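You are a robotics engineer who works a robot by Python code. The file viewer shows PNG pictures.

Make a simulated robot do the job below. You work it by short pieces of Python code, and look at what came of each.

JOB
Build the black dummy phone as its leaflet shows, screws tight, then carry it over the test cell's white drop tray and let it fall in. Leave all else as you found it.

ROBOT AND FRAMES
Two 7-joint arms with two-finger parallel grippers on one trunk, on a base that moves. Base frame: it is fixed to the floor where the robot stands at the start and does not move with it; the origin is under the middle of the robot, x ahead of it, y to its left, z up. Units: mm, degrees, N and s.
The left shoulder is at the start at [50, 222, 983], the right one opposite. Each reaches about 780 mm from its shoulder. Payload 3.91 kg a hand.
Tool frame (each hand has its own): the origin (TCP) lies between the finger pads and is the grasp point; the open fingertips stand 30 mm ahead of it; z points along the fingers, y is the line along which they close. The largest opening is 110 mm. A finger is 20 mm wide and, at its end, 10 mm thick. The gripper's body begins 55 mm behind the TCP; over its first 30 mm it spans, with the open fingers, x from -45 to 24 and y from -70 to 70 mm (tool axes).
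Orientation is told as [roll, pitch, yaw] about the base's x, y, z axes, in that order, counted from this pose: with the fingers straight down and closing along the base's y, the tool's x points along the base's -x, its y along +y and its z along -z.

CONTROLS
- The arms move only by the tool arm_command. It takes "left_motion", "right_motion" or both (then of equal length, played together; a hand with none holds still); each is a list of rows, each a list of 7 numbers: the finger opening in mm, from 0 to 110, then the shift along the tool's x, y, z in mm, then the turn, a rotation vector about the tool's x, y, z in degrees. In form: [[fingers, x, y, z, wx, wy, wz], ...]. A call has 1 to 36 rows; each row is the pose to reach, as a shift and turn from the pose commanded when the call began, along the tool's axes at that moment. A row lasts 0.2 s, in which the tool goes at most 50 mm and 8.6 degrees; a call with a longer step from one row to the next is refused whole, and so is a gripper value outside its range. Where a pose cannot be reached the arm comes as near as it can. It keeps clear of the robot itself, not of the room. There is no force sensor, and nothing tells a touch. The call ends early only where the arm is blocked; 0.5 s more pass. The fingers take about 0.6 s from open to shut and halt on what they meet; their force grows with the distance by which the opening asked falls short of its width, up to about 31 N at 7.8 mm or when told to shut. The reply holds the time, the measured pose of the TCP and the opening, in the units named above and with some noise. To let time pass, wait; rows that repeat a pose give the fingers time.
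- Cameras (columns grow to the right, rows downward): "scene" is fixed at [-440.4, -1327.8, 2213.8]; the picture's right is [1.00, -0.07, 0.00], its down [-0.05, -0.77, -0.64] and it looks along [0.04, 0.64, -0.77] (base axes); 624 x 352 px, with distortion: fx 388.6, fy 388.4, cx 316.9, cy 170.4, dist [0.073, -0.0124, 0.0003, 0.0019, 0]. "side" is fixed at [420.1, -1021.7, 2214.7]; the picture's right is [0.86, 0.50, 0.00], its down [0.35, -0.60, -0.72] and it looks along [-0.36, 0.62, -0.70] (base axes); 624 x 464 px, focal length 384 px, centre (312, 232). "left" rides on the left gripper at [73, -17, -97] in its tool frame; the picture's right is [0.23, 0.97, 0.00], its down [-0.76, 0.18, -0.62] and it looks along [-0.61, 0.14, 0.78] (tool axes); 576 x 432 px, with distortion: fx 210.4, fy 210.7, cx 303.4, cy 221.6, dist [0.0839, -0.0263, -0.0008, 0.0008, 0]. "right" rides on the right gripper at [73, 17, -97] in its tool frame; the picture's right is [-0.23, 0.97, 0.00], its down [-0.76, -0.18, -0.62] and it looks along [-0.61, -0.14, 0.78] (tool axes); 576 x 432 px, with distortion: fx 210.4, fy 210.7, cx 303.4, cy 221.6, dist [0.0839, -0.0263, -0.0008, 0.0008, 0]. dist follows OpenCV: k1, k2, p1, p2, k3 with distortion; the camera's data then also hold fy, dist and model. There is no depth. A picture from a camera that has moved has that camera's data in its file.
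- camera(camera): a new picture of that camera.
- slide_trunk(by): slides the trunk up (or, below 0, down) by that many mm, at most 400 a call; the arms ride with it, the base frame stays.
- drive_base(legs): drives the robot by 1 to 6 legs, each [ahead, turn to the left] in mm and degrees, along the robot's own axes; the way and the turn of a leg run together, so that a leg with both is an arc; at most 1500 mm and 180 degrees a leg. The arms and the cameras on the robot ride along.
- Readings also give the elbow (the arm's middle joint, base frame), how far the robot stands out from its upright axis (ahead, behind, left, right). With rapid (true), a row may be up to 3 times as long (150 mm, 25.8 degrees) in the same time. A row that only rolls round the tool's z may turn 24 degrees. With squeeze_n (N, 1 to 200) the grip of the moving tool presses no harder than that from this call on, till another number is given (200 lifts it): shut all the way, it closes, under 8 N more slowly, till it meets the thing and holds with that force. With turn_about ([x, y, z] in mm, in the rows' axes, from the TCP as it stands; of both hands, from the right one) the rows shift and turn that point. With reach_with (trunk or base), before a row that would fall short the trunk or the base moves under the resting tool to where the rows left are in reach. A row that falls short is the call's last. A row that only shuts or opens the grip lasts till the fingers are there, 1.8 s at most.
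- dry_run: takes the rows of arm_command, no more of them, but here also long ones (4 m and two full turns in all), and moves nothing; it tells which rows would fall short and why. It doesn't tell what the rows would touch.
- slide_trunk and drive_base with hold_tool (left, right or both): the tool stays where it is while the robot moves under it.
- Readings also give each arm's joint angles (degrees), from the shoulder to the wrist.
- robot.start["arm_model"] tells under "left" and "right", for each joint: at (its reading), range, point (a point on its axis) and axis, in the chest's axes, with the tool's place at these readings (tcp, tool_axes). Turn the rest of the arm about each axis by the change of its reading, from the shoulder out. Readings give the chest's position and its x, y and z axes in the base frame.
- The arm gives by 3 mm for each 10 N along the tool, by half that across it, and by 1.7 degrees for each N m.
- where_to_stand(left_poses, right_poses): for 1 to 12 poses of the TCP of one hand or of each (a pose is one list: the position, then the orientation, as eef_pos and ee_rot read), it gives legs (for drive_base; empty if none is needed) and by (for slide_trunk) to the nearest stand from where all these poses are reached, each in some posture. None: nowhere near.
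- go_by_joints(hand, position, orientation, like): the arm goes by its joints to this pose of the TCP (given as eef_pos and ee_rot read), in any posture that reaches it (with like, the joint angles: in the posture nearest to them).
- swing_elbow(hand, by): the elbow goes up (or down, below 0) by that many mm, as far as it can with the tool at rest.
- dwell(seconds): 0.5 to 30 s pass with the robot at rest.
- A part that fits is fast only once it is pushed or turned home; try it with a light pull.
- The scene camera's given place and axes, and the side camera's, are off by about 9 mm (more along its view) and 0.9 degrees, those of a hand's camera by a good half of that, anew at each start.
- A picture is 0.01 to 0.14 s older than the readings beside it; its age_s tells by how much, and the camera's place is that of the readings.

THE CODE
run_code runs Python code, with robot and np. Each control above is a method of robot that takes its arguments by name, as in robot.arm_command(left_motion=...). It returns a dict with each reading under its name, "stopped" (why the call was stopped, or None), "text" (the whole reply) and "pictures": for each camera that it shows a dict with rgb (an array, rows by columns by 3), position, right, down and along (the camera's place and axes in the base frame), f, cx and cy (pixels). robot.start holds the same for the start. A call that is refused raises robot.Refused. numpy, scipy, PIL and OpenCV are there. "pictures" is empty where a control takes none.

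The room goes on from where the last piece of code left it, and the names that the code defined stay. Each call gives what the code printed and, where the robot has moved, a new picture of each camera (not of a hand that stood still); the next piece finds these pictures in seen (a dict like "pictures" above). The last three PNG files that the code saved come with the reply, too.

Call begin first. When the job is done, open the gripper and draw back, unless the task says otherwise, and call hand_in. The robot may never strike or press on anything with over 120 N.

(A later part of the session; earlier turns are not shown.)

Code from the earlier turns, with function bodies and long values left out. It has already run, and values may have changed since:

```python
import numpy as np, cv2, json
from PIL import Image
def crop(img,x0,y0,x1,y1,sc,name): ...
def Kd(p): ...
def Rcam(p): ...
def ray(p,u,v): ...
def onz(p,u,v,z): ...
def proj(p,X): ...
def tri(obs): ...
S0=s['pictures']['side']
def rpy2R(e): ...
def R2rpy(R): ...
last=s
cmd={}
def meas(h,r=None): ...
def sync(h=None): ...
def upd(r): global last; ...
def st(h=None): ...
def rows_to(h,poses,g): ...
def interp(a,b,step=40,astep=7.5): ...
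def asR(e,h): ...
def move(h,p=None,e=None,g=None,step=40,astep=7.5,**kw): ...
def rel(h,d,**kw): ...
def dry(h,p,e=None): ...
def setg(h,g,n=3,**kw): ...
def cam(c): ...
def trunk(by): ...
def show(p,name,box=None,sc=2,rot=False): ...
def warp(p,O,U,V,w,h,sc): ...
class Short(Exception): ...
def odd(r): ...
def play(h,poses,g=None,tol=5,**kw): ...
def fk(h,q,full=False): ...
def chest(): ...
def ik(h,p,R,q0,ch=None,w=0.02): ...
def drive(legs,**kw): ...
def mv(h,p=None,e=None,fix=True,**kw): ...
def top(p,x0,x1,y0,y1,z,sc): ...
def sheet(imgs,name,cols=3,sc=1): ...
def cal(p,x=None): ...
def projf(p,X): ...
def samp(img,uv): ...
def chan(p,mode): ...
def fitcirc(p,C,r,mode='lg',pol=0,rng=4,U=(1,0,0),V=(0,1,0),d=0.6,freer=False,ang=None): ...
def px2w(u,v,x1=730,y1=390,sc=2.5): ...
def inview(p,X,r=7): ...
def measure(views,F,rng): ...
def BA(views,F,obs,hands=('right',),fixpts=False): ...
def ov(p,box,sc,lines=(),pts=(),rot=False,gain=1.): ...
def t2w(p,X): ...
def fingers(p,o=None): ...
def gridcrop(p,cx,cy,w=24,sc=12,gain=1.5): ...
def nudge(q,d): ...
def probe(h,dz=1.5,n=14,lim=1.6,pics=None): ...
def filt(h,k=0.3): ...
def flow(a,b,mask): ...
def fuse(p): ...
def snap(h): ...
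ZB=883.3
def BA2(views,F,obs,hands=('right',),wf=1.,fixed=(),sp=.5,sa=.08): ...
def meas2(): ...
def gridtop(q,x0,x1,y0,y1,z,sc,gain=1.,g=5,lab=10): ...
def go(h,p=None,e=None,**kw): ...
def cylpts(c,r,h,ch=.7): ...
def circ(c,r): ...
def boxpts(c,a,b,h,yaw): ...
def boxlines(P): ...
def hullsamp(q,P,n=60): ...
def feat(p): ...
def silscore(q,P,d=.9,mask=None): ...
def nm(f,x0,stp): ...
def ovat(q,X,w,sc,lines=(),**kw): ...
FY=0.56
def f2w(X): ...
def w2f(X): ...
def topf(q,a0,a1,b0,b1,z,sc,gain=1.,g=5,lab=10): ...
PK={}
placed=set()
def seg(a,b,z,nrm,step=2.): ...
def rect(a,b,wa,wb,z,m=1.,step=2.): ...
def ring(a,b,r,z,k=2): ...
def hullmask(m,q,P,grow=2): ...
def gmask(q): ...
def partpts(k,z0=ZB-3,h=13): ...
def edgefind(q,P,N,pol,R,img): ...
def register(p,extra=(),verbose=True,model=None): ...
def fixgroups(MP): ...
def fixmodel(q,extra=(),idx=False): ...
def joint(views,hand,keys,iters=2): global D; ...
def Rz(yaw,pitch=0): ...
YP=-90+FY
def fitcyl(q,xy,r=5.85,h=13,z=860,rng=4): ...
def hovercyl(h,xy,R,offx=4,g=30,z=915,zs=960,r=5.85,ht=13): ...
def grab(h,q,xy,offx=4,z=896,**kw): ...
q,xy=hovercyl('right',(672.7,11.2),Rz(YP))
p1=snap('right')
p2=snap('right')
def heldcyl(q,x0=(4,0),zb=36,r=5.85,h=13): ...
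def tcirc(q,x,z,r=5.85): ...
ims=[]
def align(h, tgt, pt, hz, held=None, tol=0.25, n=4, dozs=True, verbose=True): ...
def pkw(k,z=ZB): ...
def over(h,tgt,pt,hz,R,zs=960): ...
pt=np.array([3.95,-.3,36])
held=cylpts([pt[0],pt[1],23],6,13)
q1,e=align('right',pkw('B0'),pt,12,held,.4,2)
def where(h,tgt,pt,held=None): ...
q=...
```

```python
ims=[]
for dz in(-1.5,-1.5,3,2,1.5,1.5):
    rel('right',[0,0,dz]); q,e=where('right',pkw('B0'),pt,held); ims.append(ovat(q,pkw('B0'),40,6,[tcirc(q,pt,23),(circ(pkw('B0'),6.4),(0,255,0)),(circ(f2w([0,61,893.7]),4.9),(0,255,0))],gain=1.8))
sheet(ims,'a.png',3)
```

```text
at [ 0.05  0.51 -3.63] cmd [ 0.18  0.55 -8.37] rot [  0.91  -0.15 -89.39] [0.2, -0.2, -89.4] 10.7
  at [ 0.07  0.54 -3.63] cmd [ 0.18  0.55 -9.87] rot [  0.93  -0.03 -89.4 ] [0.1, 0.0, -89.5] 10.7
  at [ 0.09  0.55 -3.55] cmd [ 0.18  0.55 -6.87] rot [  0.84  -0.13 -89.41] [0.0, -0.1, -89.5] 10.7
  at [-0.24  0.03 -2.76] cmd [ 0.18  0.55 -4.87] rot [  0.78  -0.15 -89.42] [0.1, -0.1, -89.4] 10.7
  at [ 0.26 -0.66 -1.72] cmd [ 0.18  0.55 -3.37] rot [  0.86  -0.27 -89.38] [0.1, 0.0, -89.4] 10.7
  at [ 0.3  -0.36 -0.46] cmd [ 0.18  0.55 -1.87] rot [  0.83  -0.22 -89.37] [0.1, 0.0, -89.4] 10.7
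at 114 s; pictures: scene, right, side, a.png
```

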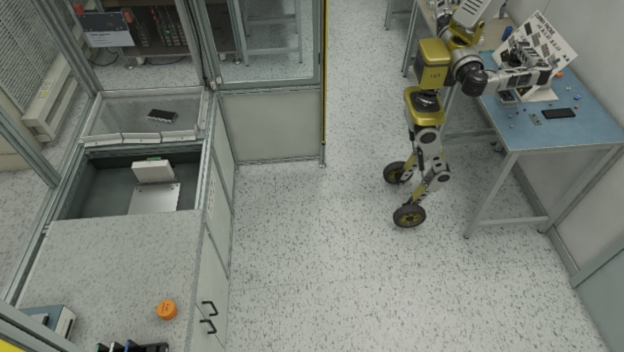

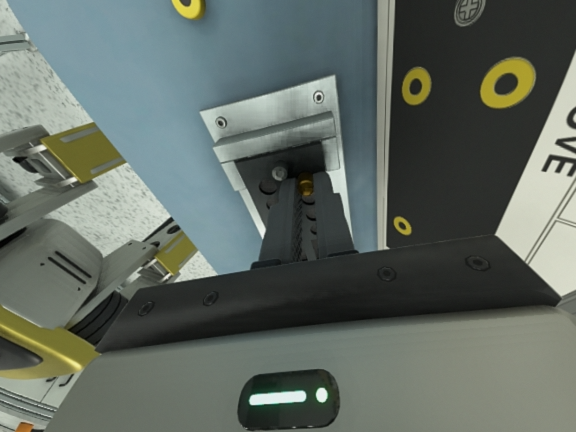

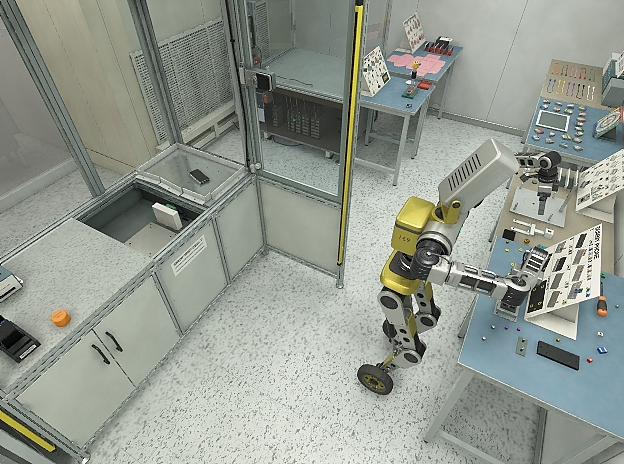

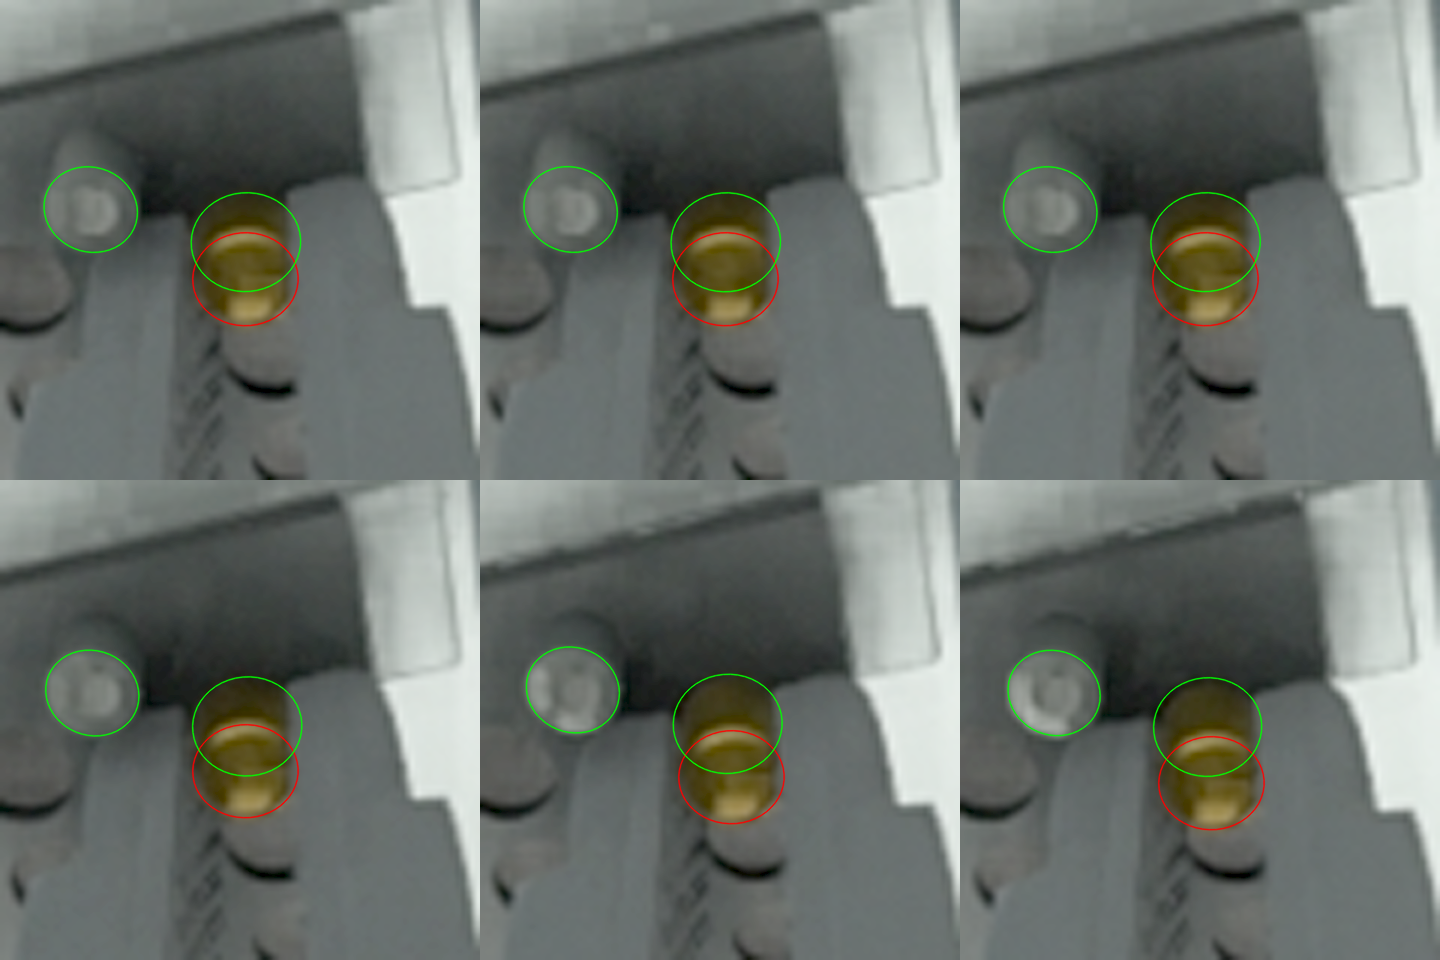

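```python
ims=[]
for dz in(-4,-5,-4,7,3,2):
    rel('right',[0,0,dz],step=2); q,e=where('right',pkw('B0'),pt,held); ims.append(ovat(q,pkw('B0'),40,6,[tcirc(q,pt,23),(circ(pkw('B0'),6.4),(0,255,0)),(circ(f2w([0,61,893.7]),4.9),(0,255,0))],gain=1.8))
sheet(ims,'a.png',3)
```

```text
at [-0.7  -0.6  -3.84] cmd [ 0.18  0.55 -5.87] rot [  0.49  -0.36 -89.42] [0.2, -0.1, -89.4] 10.7
big err right 5.1 [677.2 280.6 913.5] [677.72 280.6  908.44]
  at [-0.59 -0.38 -4.18] cmd [  0.18   0.55 -10.87] rot [  0.29  -0.17 -89.38] [0.1, 0.0, -89.4] 10.7
big err right 10.2 [677.7 280.3 914.6] [677.72 280.6  904.44]
  at [-0.41 -0.17 -4.17] cmd [  0.18   0.55 -14.87] rot [  0.7   -0.01 -89.41] [0.2, 0.0, -89.4] 10.8
  at [-0.06  0.3  -3.76] cmd [ 0.18  0.55 -7.87] rot [  0.91  -0.1  -89.4 ] [0.2, -0.1, -89.4] 10.7
  at [-0.    0.3  -2.86] cmd [ 0.18  0.55 -4.87] rot [  0.8   -0.2  -89.39] [0.0, -0.1, -89.3] 10.7
  at [-0.36  0.48 -0.51] cmd [ 0.18  0.55 -2.87] rot [  0.86  -0.07 -89.36] [0.0, 0.0, -89.3] 10.7
at 118 s; pictures: scene, side, a.png
```

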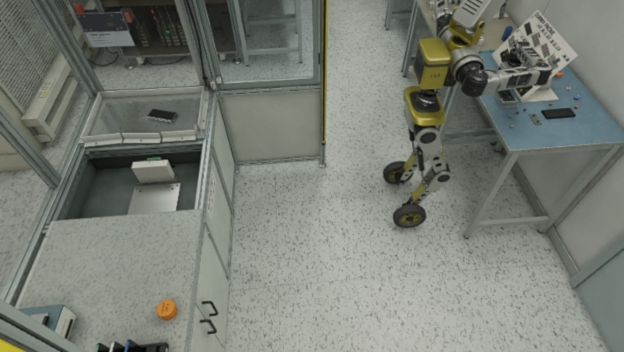

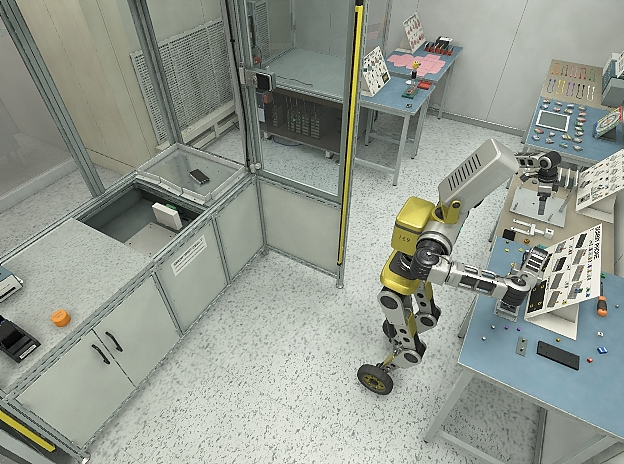

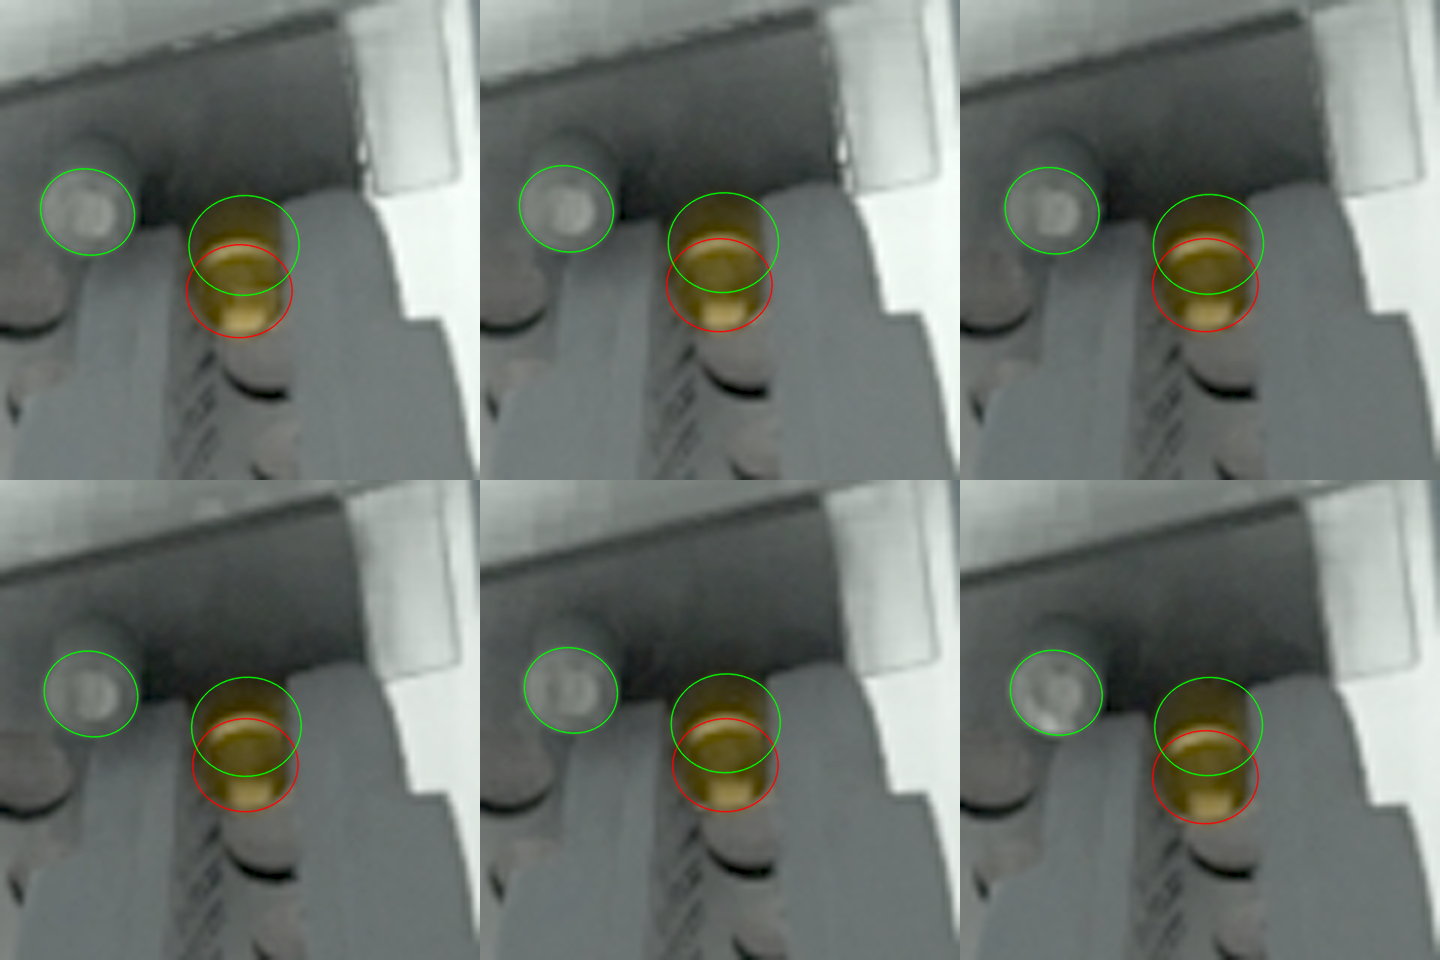

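```python
rel('right',[0,0,-3.2],step=2); q,e=where('right',pkw('B0'),pt,held)
setg('right',17,2); rel('right',[0,0,25],step=8); placed.add('B0')
go('right',[*f2w([0,20,0])[:2],955],g=60)
def look(h='right',name='a.png',sc=8):
    q=register(snap(h),verbose=False)
    L=[]
    for k in placed:
        v=PK[k]
        L+= [(circ(pkw(k,ZB+9.8),5.85),(0,255,0))] if len(v)==3 else [(partpts(k)[[4,5,6,7,4]],(0,255,0))]
    uv=projf(q,boxpts(f2w([0,0,883]),70,150,12,FY)); b=(*uv.min(0),*uv.max(0))
    sheet([ov(q,b,4,gain=1.6,rot=True),ov(q,b,4,L,gain=1.6,rot=True)],name,2); return q
q=look()
```

```text
at [ 0.02  0.09 -3.62] cmd [ 0.18  0.55 -6.07] rot [  0.87  -0.15 -89.4 ] [0.0, -0.1, -89.3] 10.7
at 122 s; pictures: scene, right, side, a.png
```

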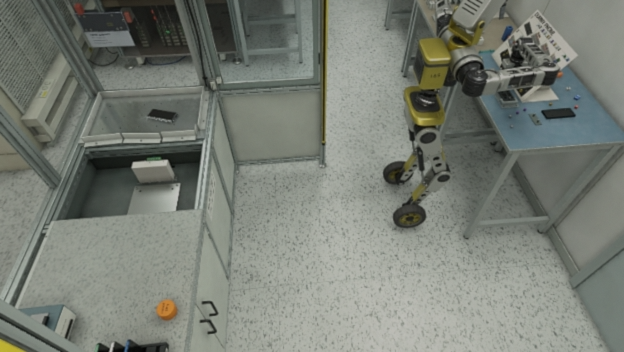

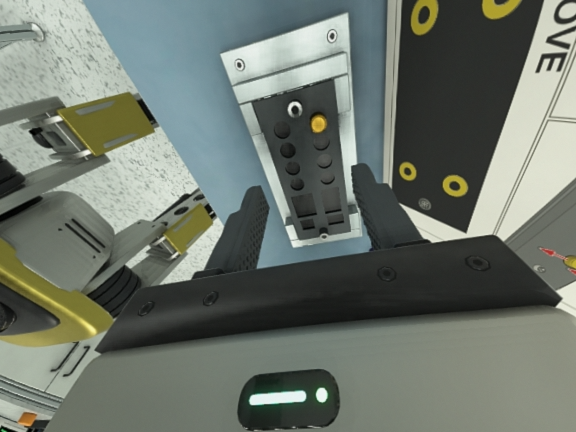

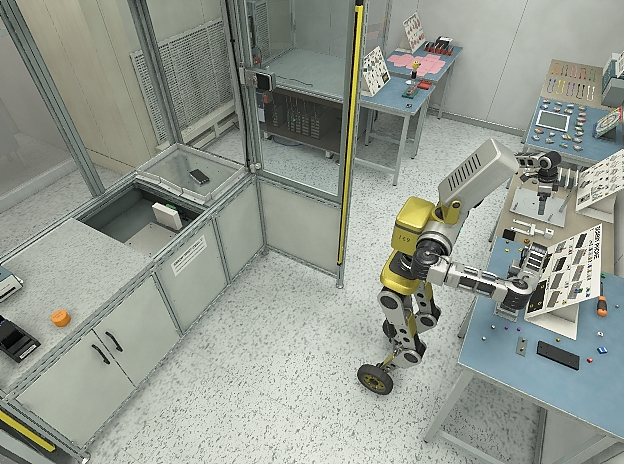

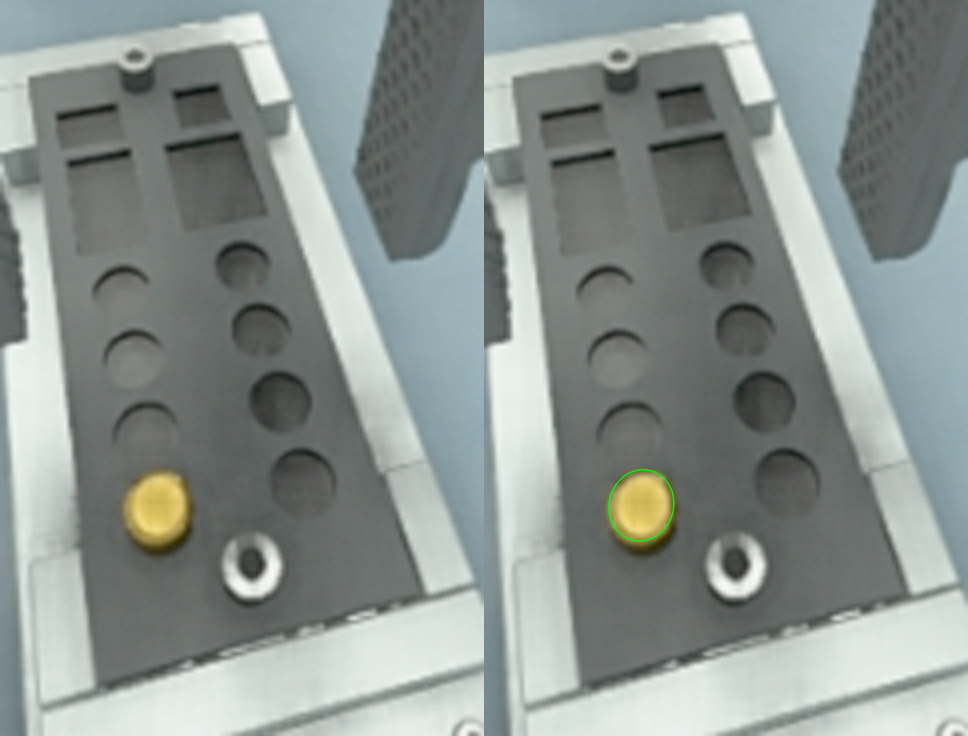

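```python
def insert(h,k,pt,held,depth=3.2,tries=5,R=None,tgt=None):
    T=pkw(k) if tgt is None else tgt
    over(h,T,pt,13,Rz(YP) if R is None else R)
    align(h,T,pt,13,held,.5,2,verbose=False); rel(h,[0,0,-11],step=4)
    offs=[(0,0),(0,0),(0,.7),(0,-.7),(.6,0),(-.6,0)]
    for t in range(tries):
        q,e=align(h,T+[*offs[t],0],pt,1.5,held,.4,3,verbose=False); print(' aligned',e)
        rel(h,[e[0]*.5,e[1]*.5,e[2]-1.5-depth-1.3],step=1.2); q,e=where(h,T,pt,held)
        if e[2]<-depth+.9: return True,q
        rel(h,[0,0,depth+1.3+1.5],step=3)
    return False,q
def release(h,k,g=17):
    setg(h,g,2); rel(h,[0,0,25],step=8); placed.add(k)
q,xy=hovercyl('right',(631.5,62),Rz(YP))
Image.fromarray(ovat(q,np.r_[xy,866],30,12,[circ([*xy,860],5.85),circ([*xy,873],5.85)])).save('a.png')
```

```text
cyl [632.02  63.81] -3.95 tcp [632.48  57.77 914.67]
at 125 s; pictures: scene, right, side, a.png
```

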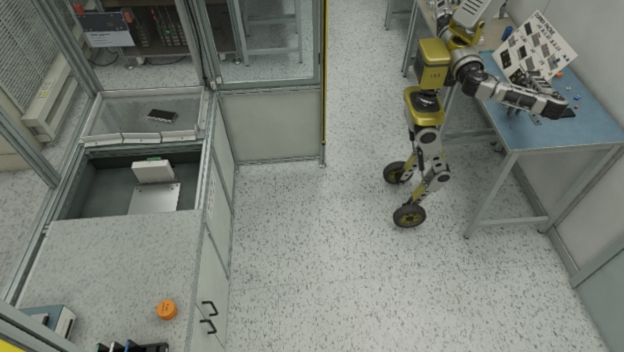

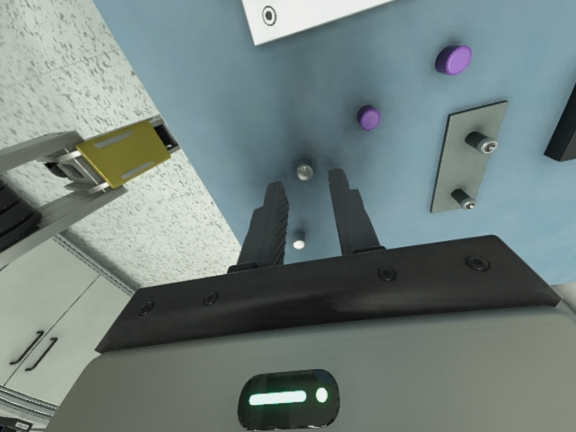

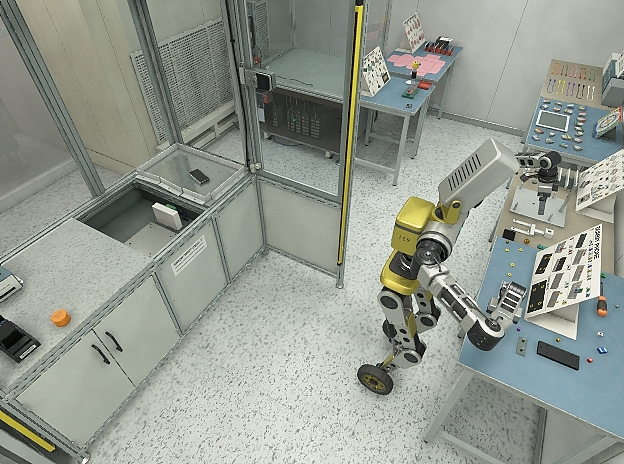

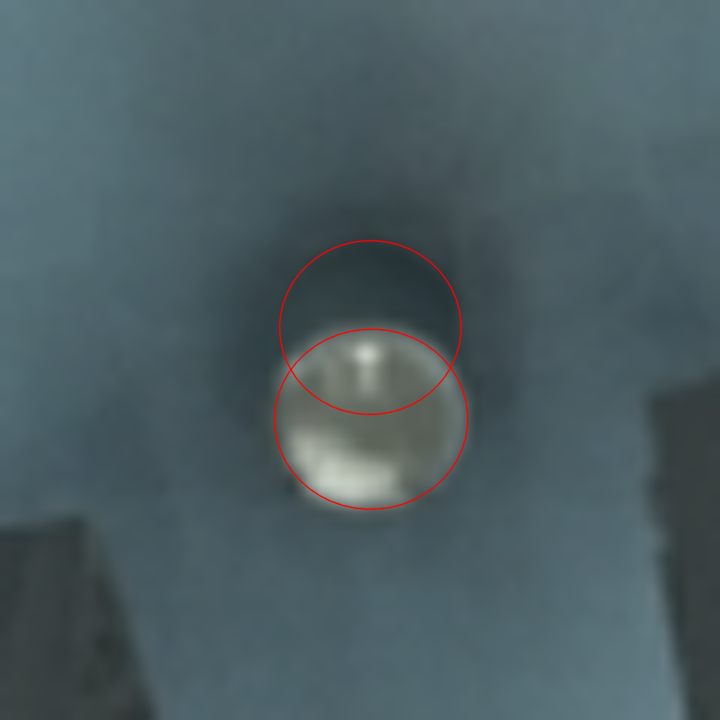

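```python
def pickcyl(h,q,xy):
    grab(h,q,xy); zb=snap(h)['tcp'][0][2]-860; rel(h,[0,0,50],step=15); q=cal(snap(h))
    x,P=heldcyl(q); c,sc_,_=fitcirc(q,t2w(q,[4,-.3,23])[0],5.7,'g',0,2,U=q['tcp'][1][:,0],V=q['tcp'][1][:,1])
    xt=q['tcp'][1].T@(c-q['tcp'][0]); print('zb',round(zb,1),'sil',x,'top',xt,last[h+'_opening'])
    return q,x,xt
q,x,xt=pickcyl('right',q,xy)
Image.fromarray(ovat(q,t2w(q,[4,0,30]),30,12,[tcirc(q,x,36),tcirc(q,x,23),(tcirc(q,xt,23),(0,255,0))],gain=1.5)).save('a.png')
```

```text
opening 10.3
zb 35.4 sil [ 3.85 -0.48] top [ 4.15 -0.26 23.  ] 10.3
at 129 s; pictures: scene, right, side, a.png
```

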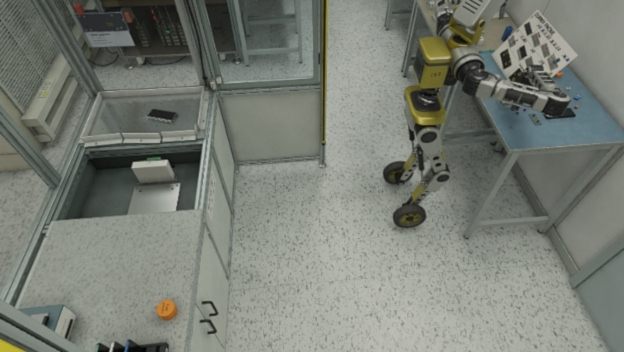

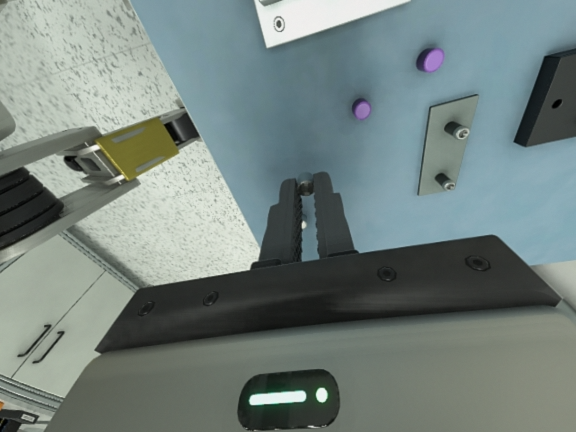

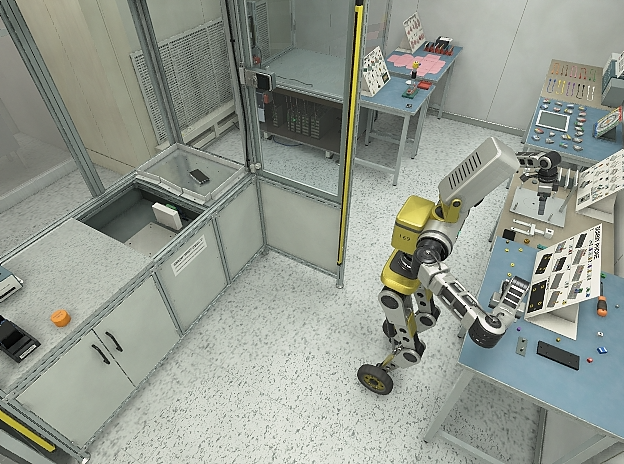

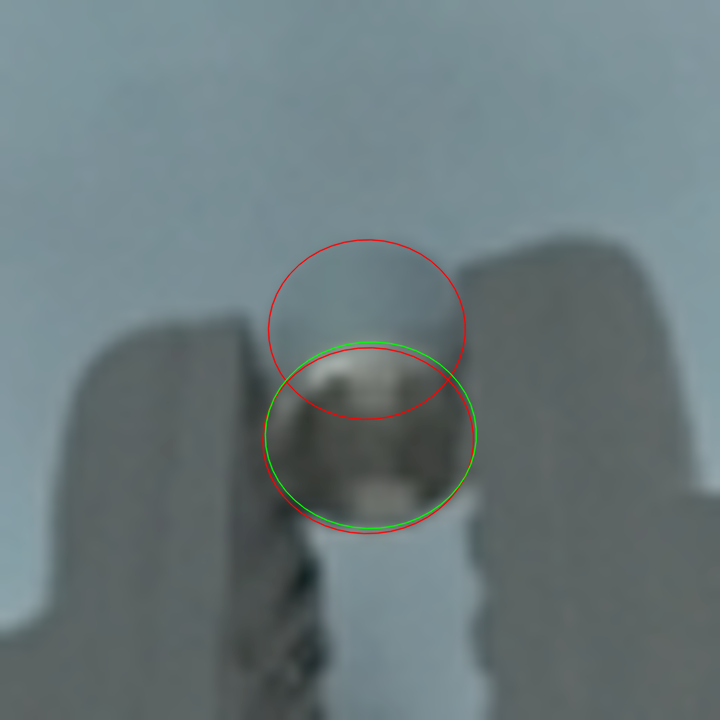

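```python
def putcyl(k,x):
    pt=np.array([x,-.3,36]); ok,q=insert('right',k,pt,cylpts([x,-.3,23],6,13))
    if ok:
        release('right',k); go('right',[*f2w([0,10,0])[:2],955],g=60); look()
    return ok
print(putcyl('B1',4.0))
q,xy=hovercyl('right',(678.3,88),Rz(YP))
q,x,xt=pickcyl('right',q,xy)
Image.fromarray(ovat(q,t2w(q,[4,0,30]),30,12,[tcirc(q,x,36),tcirc(q,x,23),(tcirc(q,xt,23),(0,255,0))],gain=1.5)).save('b.png')
```

```text
aligned [ 0.1  -0.57 -0.48]
big err right 5.3 [679.  265.4 918.2] [678.33 265.39 912.9 ]
  at [0.12 1.39 0.02] cmd [ 0.57  1.55 -6.4 ] rot [  0.64   0.25 -89.28] [-0.2, 0.2, -89.3] 10.3
 aligned [-0.2  -0.09 -0.48]
  at [-0.59  0.01 -4.22] cmd [-0.87  0.83 -7.19] rot [ -0.01   0.02 -89.43] [-0.1, 0.0, -89.4] 10.3
True
cyl [678.34  88.27] -5.01 tcp [678.46  84.15 914.71]
opening 10.7
zb 35.6 sil [ 3.14 -0.3 ] top [ 3.25 -0.13 23.  ] 10.7
at 147 s; pictures: scene, right, side, a.png, b.png
```

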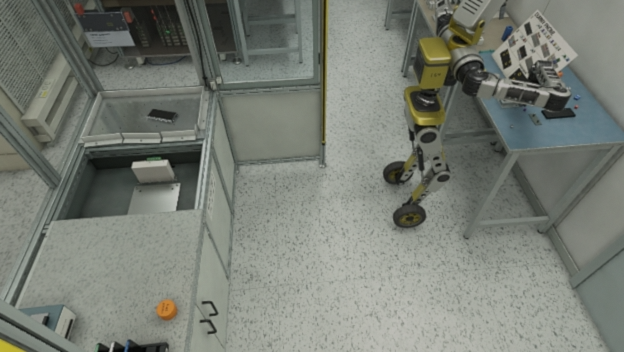

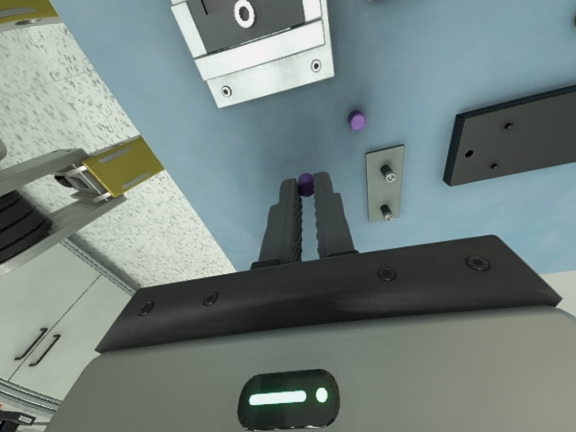

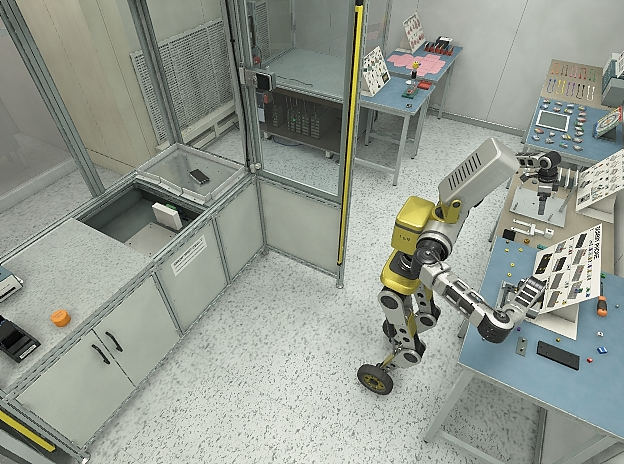

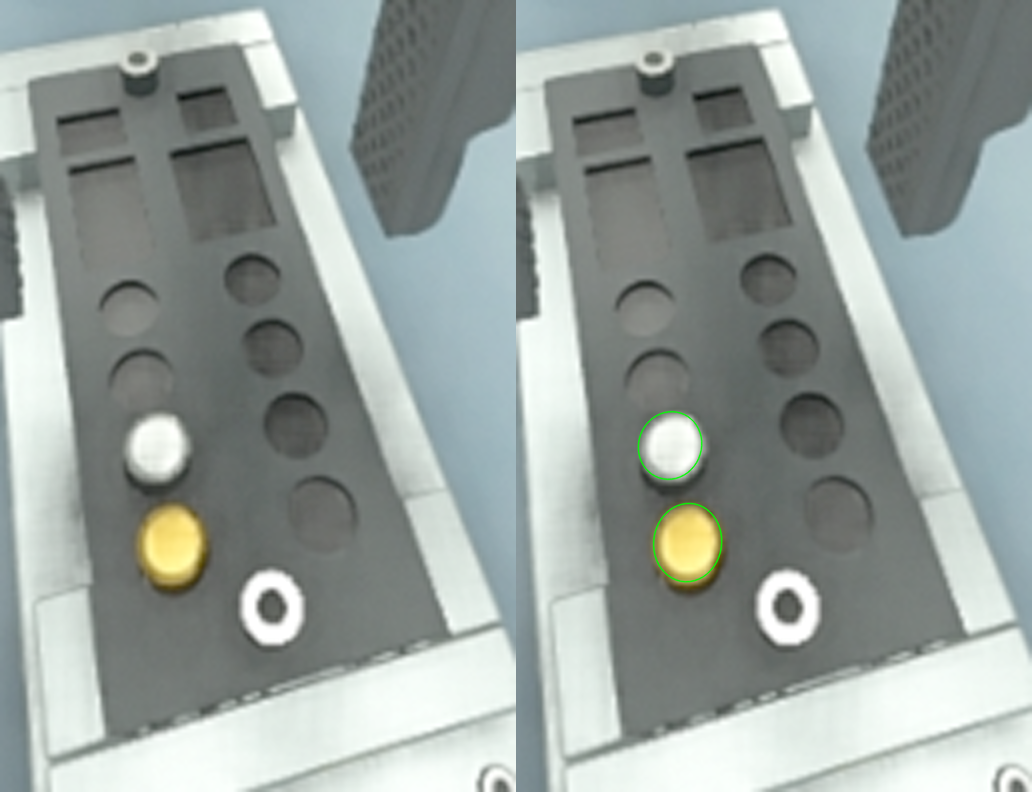

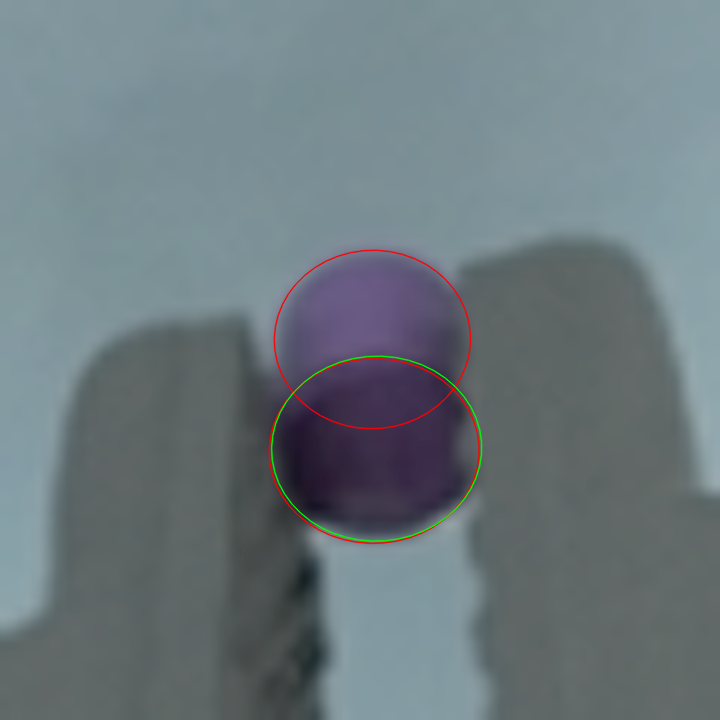

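```python
def insert(h,k,pt,held,depth=3.3,tries=6,R=None,tgt=None):
    T=pkw(k) if tgt is None else tgt
    over(h,T,pt,13,Rz(YP) if R is None else R)
    align(h,T,pt,13,held,.5,2,verbose=False); rel(h,[0,0,-11],step=4)
    offs=[(0,0),(0,0),(0,-.6),(0,.6),(.5,0),(-.5,0)]
    for t in range(tries):
        q,e=align(h,T+[*offs[t],0],pt,1.2,held,.4,4,verbose=False); print(' aligned',e)
        rel(h,[e[0]*.5,e[1]*.5,e[2]-1.2-2.3],step=1.2); q,e=where(h,T,pt,held)
        if e[2]<-1.1:
            rel(h,[0,0,-(depth+e[2])-1.3],step=1.2); q,e=where(h,T,pt,held)
            if e[2]<-depth+.7: return True,q
            rel(h,[0,0,depth+2.5],step=3)
        else: rel(h,[0,0,3.5],step=3)
    return False,q
print(putcyl('B2',3.2))
# side camera: correct it with known points
known=[((672.7,11.2,867),(305,759)),((722.3,106,867),(394,694)),((678.3,88,867),(332,688)),((631.8,63,867),(265,684)),((609.5,-8,867),(219,741)),((862.5,132.6,867),(591,748)),((640,380,865),(346,423))]
for X,(u,v) in known: print(X,onz(S0,440+u/5-.5,190+v/5-.5,X[2])-X)
for n,(u,v,z) in dict(red=(748,851,867),blue=(810,802,867),white=(801,719,867),silver=(886,580,867),green=(817,428,867),sdend=(810,630,875),sdneck=(810,533,875),sdtip=(809,460,865),gold3=(337,260,867),y1=(334,300,865),y2=(403,298,865),y3=(362,373,865),standR=(680,748,861),tabFL=(287,231,860)).items(): print(n,onz(S0,440+u/5-.5,190+v/5-.5,z))
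show(seen['side'],'b.png',(540,230,624,400),7)
```

```text
aligned [ 0.03 -0.09  1.13]
  at [ 0.45 -0.26 -1.62] cmd [ 0.34  0.23 -2.74] rot [  0.78  -0.05 -89.45] [0.0, 0.0, -89.4] 10.7
  at [ 0.48 -0.1  -3.38] cmd [ 0.34  0.23 -5.72] rot [  0.83  -0.02 -89.43] [0.0, 0.0, -89.4] 10.7
True
(672.7, 11.2, 867) [-8.27  4.35  0.  ]
(722.3, 106, 867) [-7.92  5.51  0.  ]
(678.3, 88, 867) [-7.83  4.22 -0.  ]
(631.8, 63, 867) [-8.54  5.89 -0.  ]
(609.5, -8, 867) [-6.49  5.81  0.  ]
(862.5, 132.6, 867) [-6.75  5.76  0.  ]
(640, 380, 865) [-10.81   7.09   0.  ]
red [966.8  103.56 867.  ]
blue [1005.46  172.51  867.  ]
white [996.6  250.25 867.  ]
silver [1052.99  435.82  867.  ]
green [997.04 593.33 867.  ]
sdend [996.2  339.49 875.  ]
sdneck [992.54 449.71 875.  ]
sdtip [993.04 550.52 865.  ]
gold3 [582.67 596.57 867.  ]
y1 [590.65 541.18 865.  ]
y2 [647.58 577.49 865.  ]
y3 [630.83 457.26 865.  ]
standR [918.09 178.8  861.  ]
tabFL [532.54 622.21 860.  ]
at 157 s; pictures: scene, right, side, a.png, b.png
```

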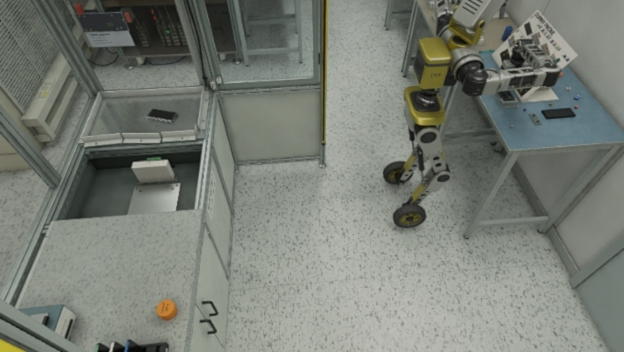

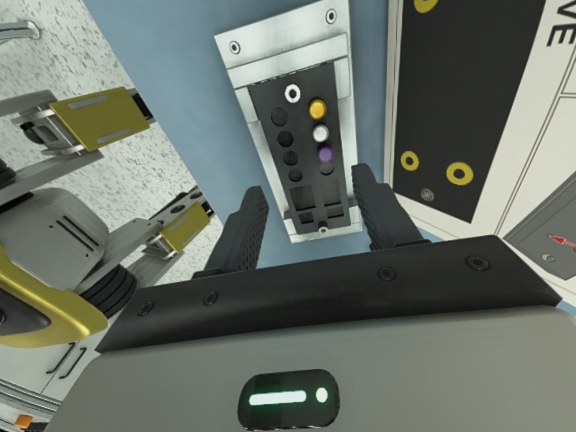

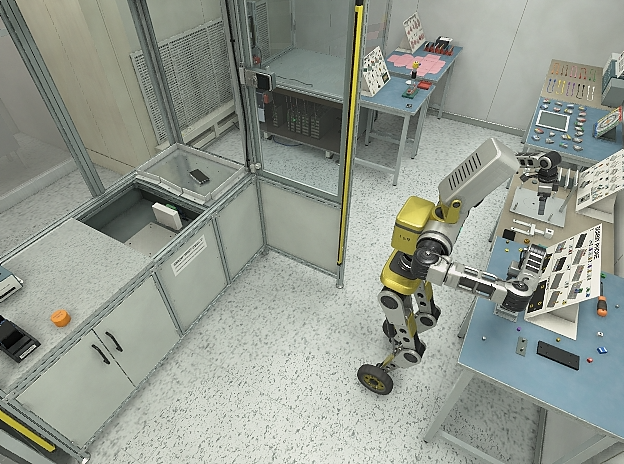

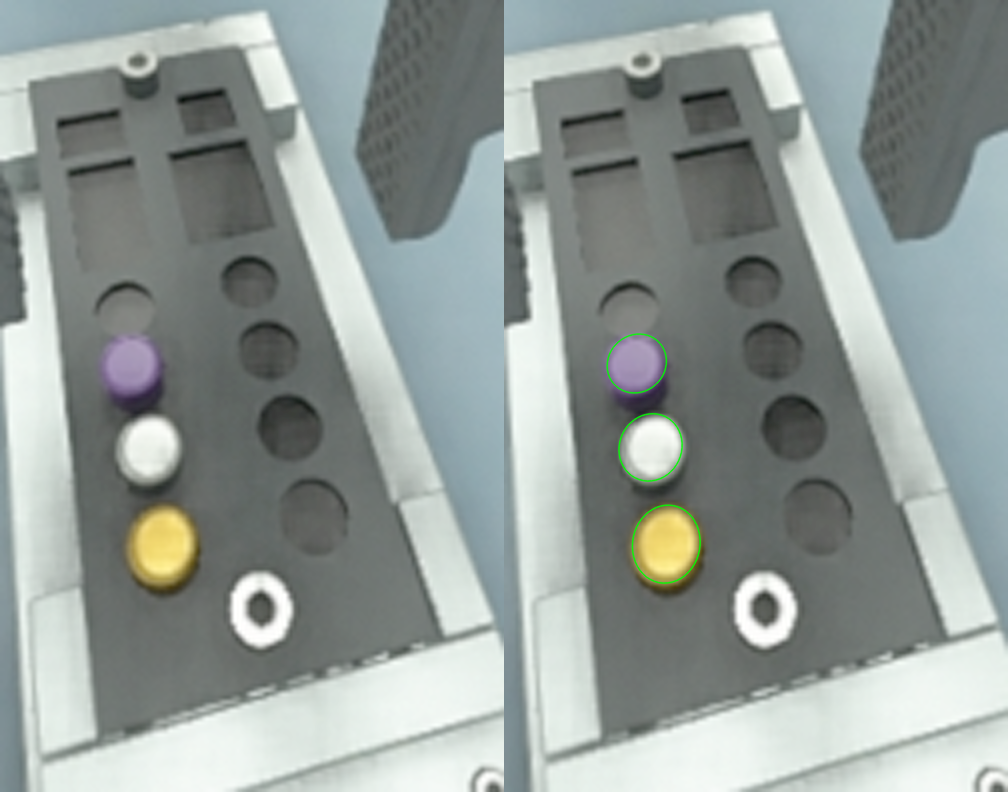

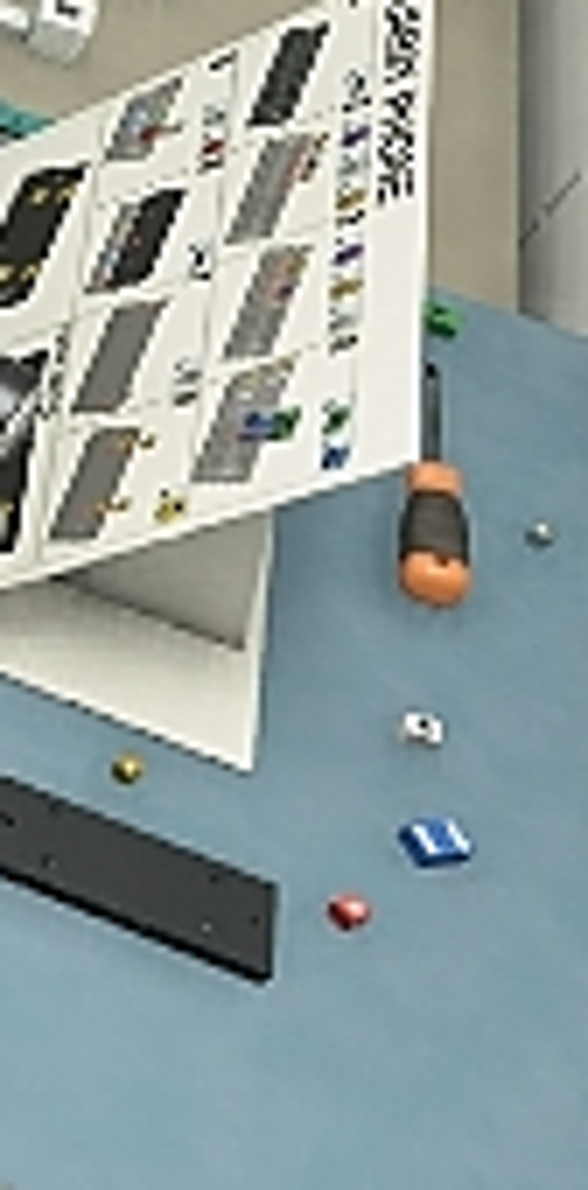

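```python
go('right',[680,100,960],g=30)
Rt=Rz(-90,32)
def tip2tcp(tip,R,pt=(0,0,30)): return np.array(tip,float)-R@np.array(pt,float)
dry('right',tip2tcp([862.5,130,900],Rt),Rt)
go('right',[760,70,960],Rt); go('right',tip2tcp([860,110,915],Rt),Rt); go('right',tip2tcp([862.5,126,890],Rt),Rt,step=15); st('right')
q=cal(snap('right')); xy,f=fitcyl(q,(862.5,132.6)); print(xy,f)
Image.fromarray(ovat(q,np.r_[xy,866],50,8,[circ([*xy,860],5.85),circ([*xy,873],5.85)])).save('a.png')
show(cam('side'),'b.png',(500,230,624,400),6)
```

```text
every row is in reach
right pos [863.4 110.2 914.9] rot [  0.3  32.  -90.3] open 30.2 cmd [862.77 110.13 915.28] J [ 76.7  16.2 -84.8  46.5 -70.7  67.6 -68. ] elb [ 603.  -115.4 1121.5]
[863.76 132.95] -6.570649929350642
at 161 s; pictures: scene, right, side, a.png, b.png
```

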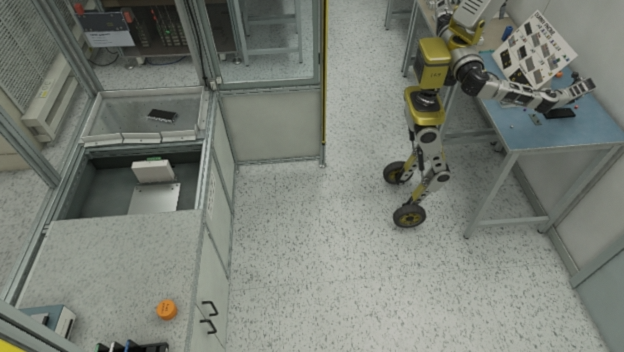

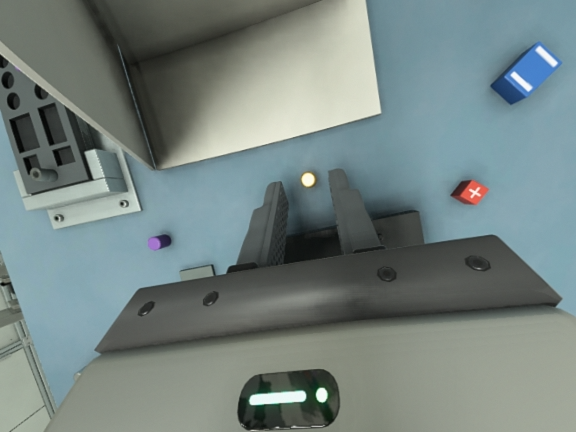

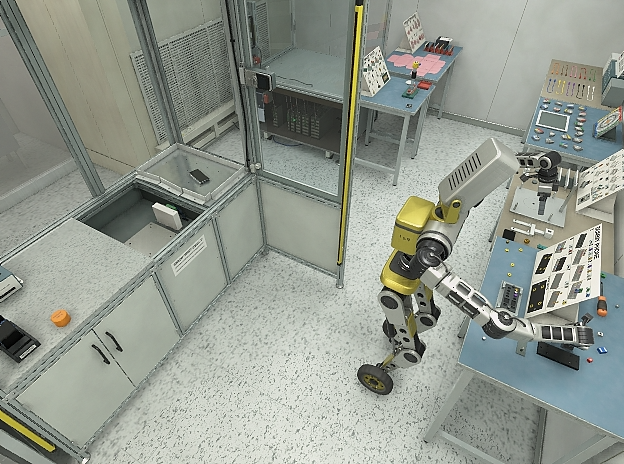

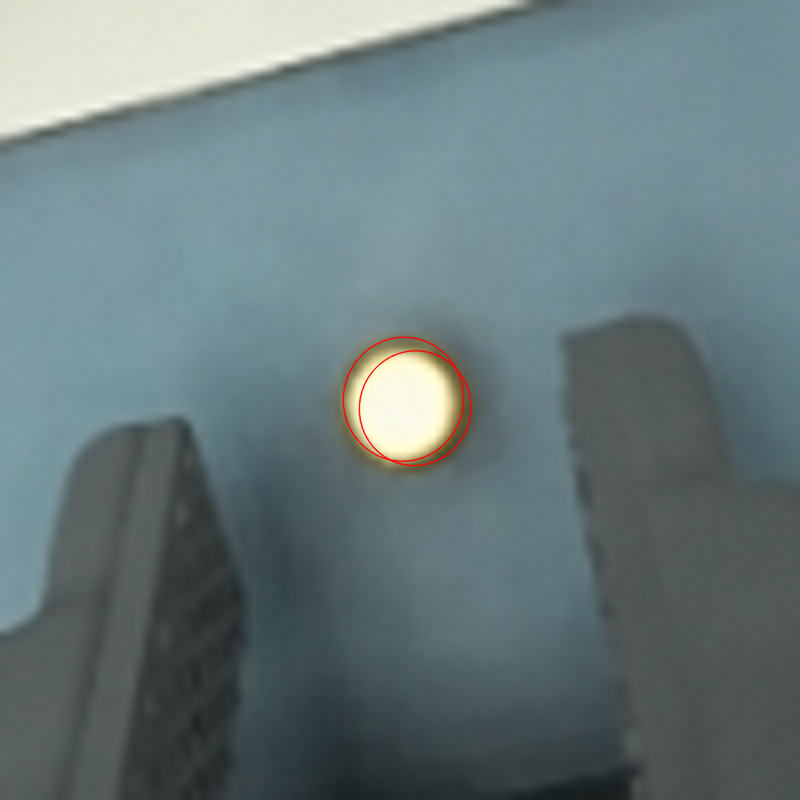

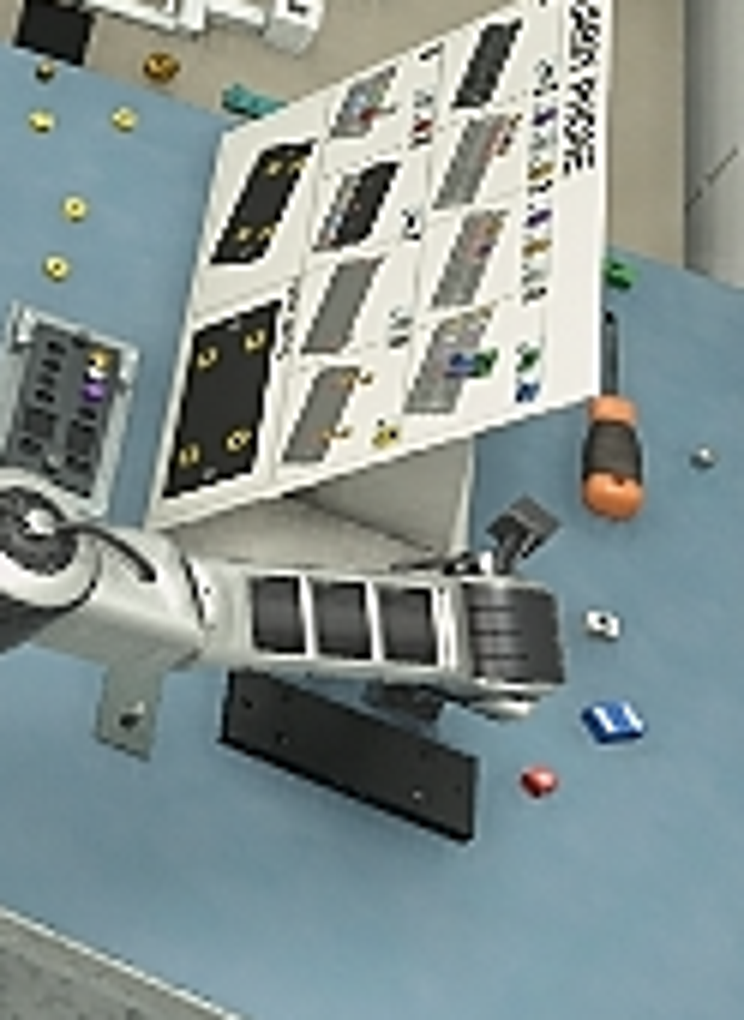

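```python
def tiltgrab(h,q,xy,fwd=5,clear=2.,step=6):
    R=cmd[h][1]; zt=R[:,2]; hd=np.r_[zt[:2],0]; sn=np.linalg.norm(hd); hd=hd/sn if sn>.05 else hd*0
    tip=np.r_[xy,860+clear+10*abs(R[2,0])+12*abs(R[2,1])]+hd*fwd
    d=tip2tcp(tip,R)-q['tcp'][0]; d[2]=tip2tcp(tip,R)[2]-cmd[h][0][2]
    rel(h,[d[0],d[1],d[2]*.2]); rel(h,[0,0,d[2]*.8],step=step); setg(h,0,2); print('opening',last[h+'_opening']); return cmd[h][0]-np.r_[xy,860]
def tiltput(h,xy,off,R,g=30,zs=960):
    t=np.r_[xy,860]+off
    go(h,[*t[:2],max(zs,t[2]+30)],R); go(h,t+[0,0,15],R,step=25); move(h,t+[0,0,-.3],R,step=4); setg(h,g,2); rel(h,[0,0,40],step=15)
off=tiltgrab('right',q,xy)
rel('right',[0,-10,40],step=15); rel('right',[0,-40,30]); 
tiltput('right',(672,20),off,Rt)
q,xy=hovercyl('right',(672,20),Rz(YP))
Image.fromarray(ovat(q,np.r_[xy,866],30,12,[circ([*xy,860],5.85),circ([*xy,873],5.85)])).save('b.png')
```

```text
opening 10.1
cyl [671.59  19.84] -6.46 tcp [671.1   15.55 915.46]
at 174 s; pictures: scene, right, side, b.png
```

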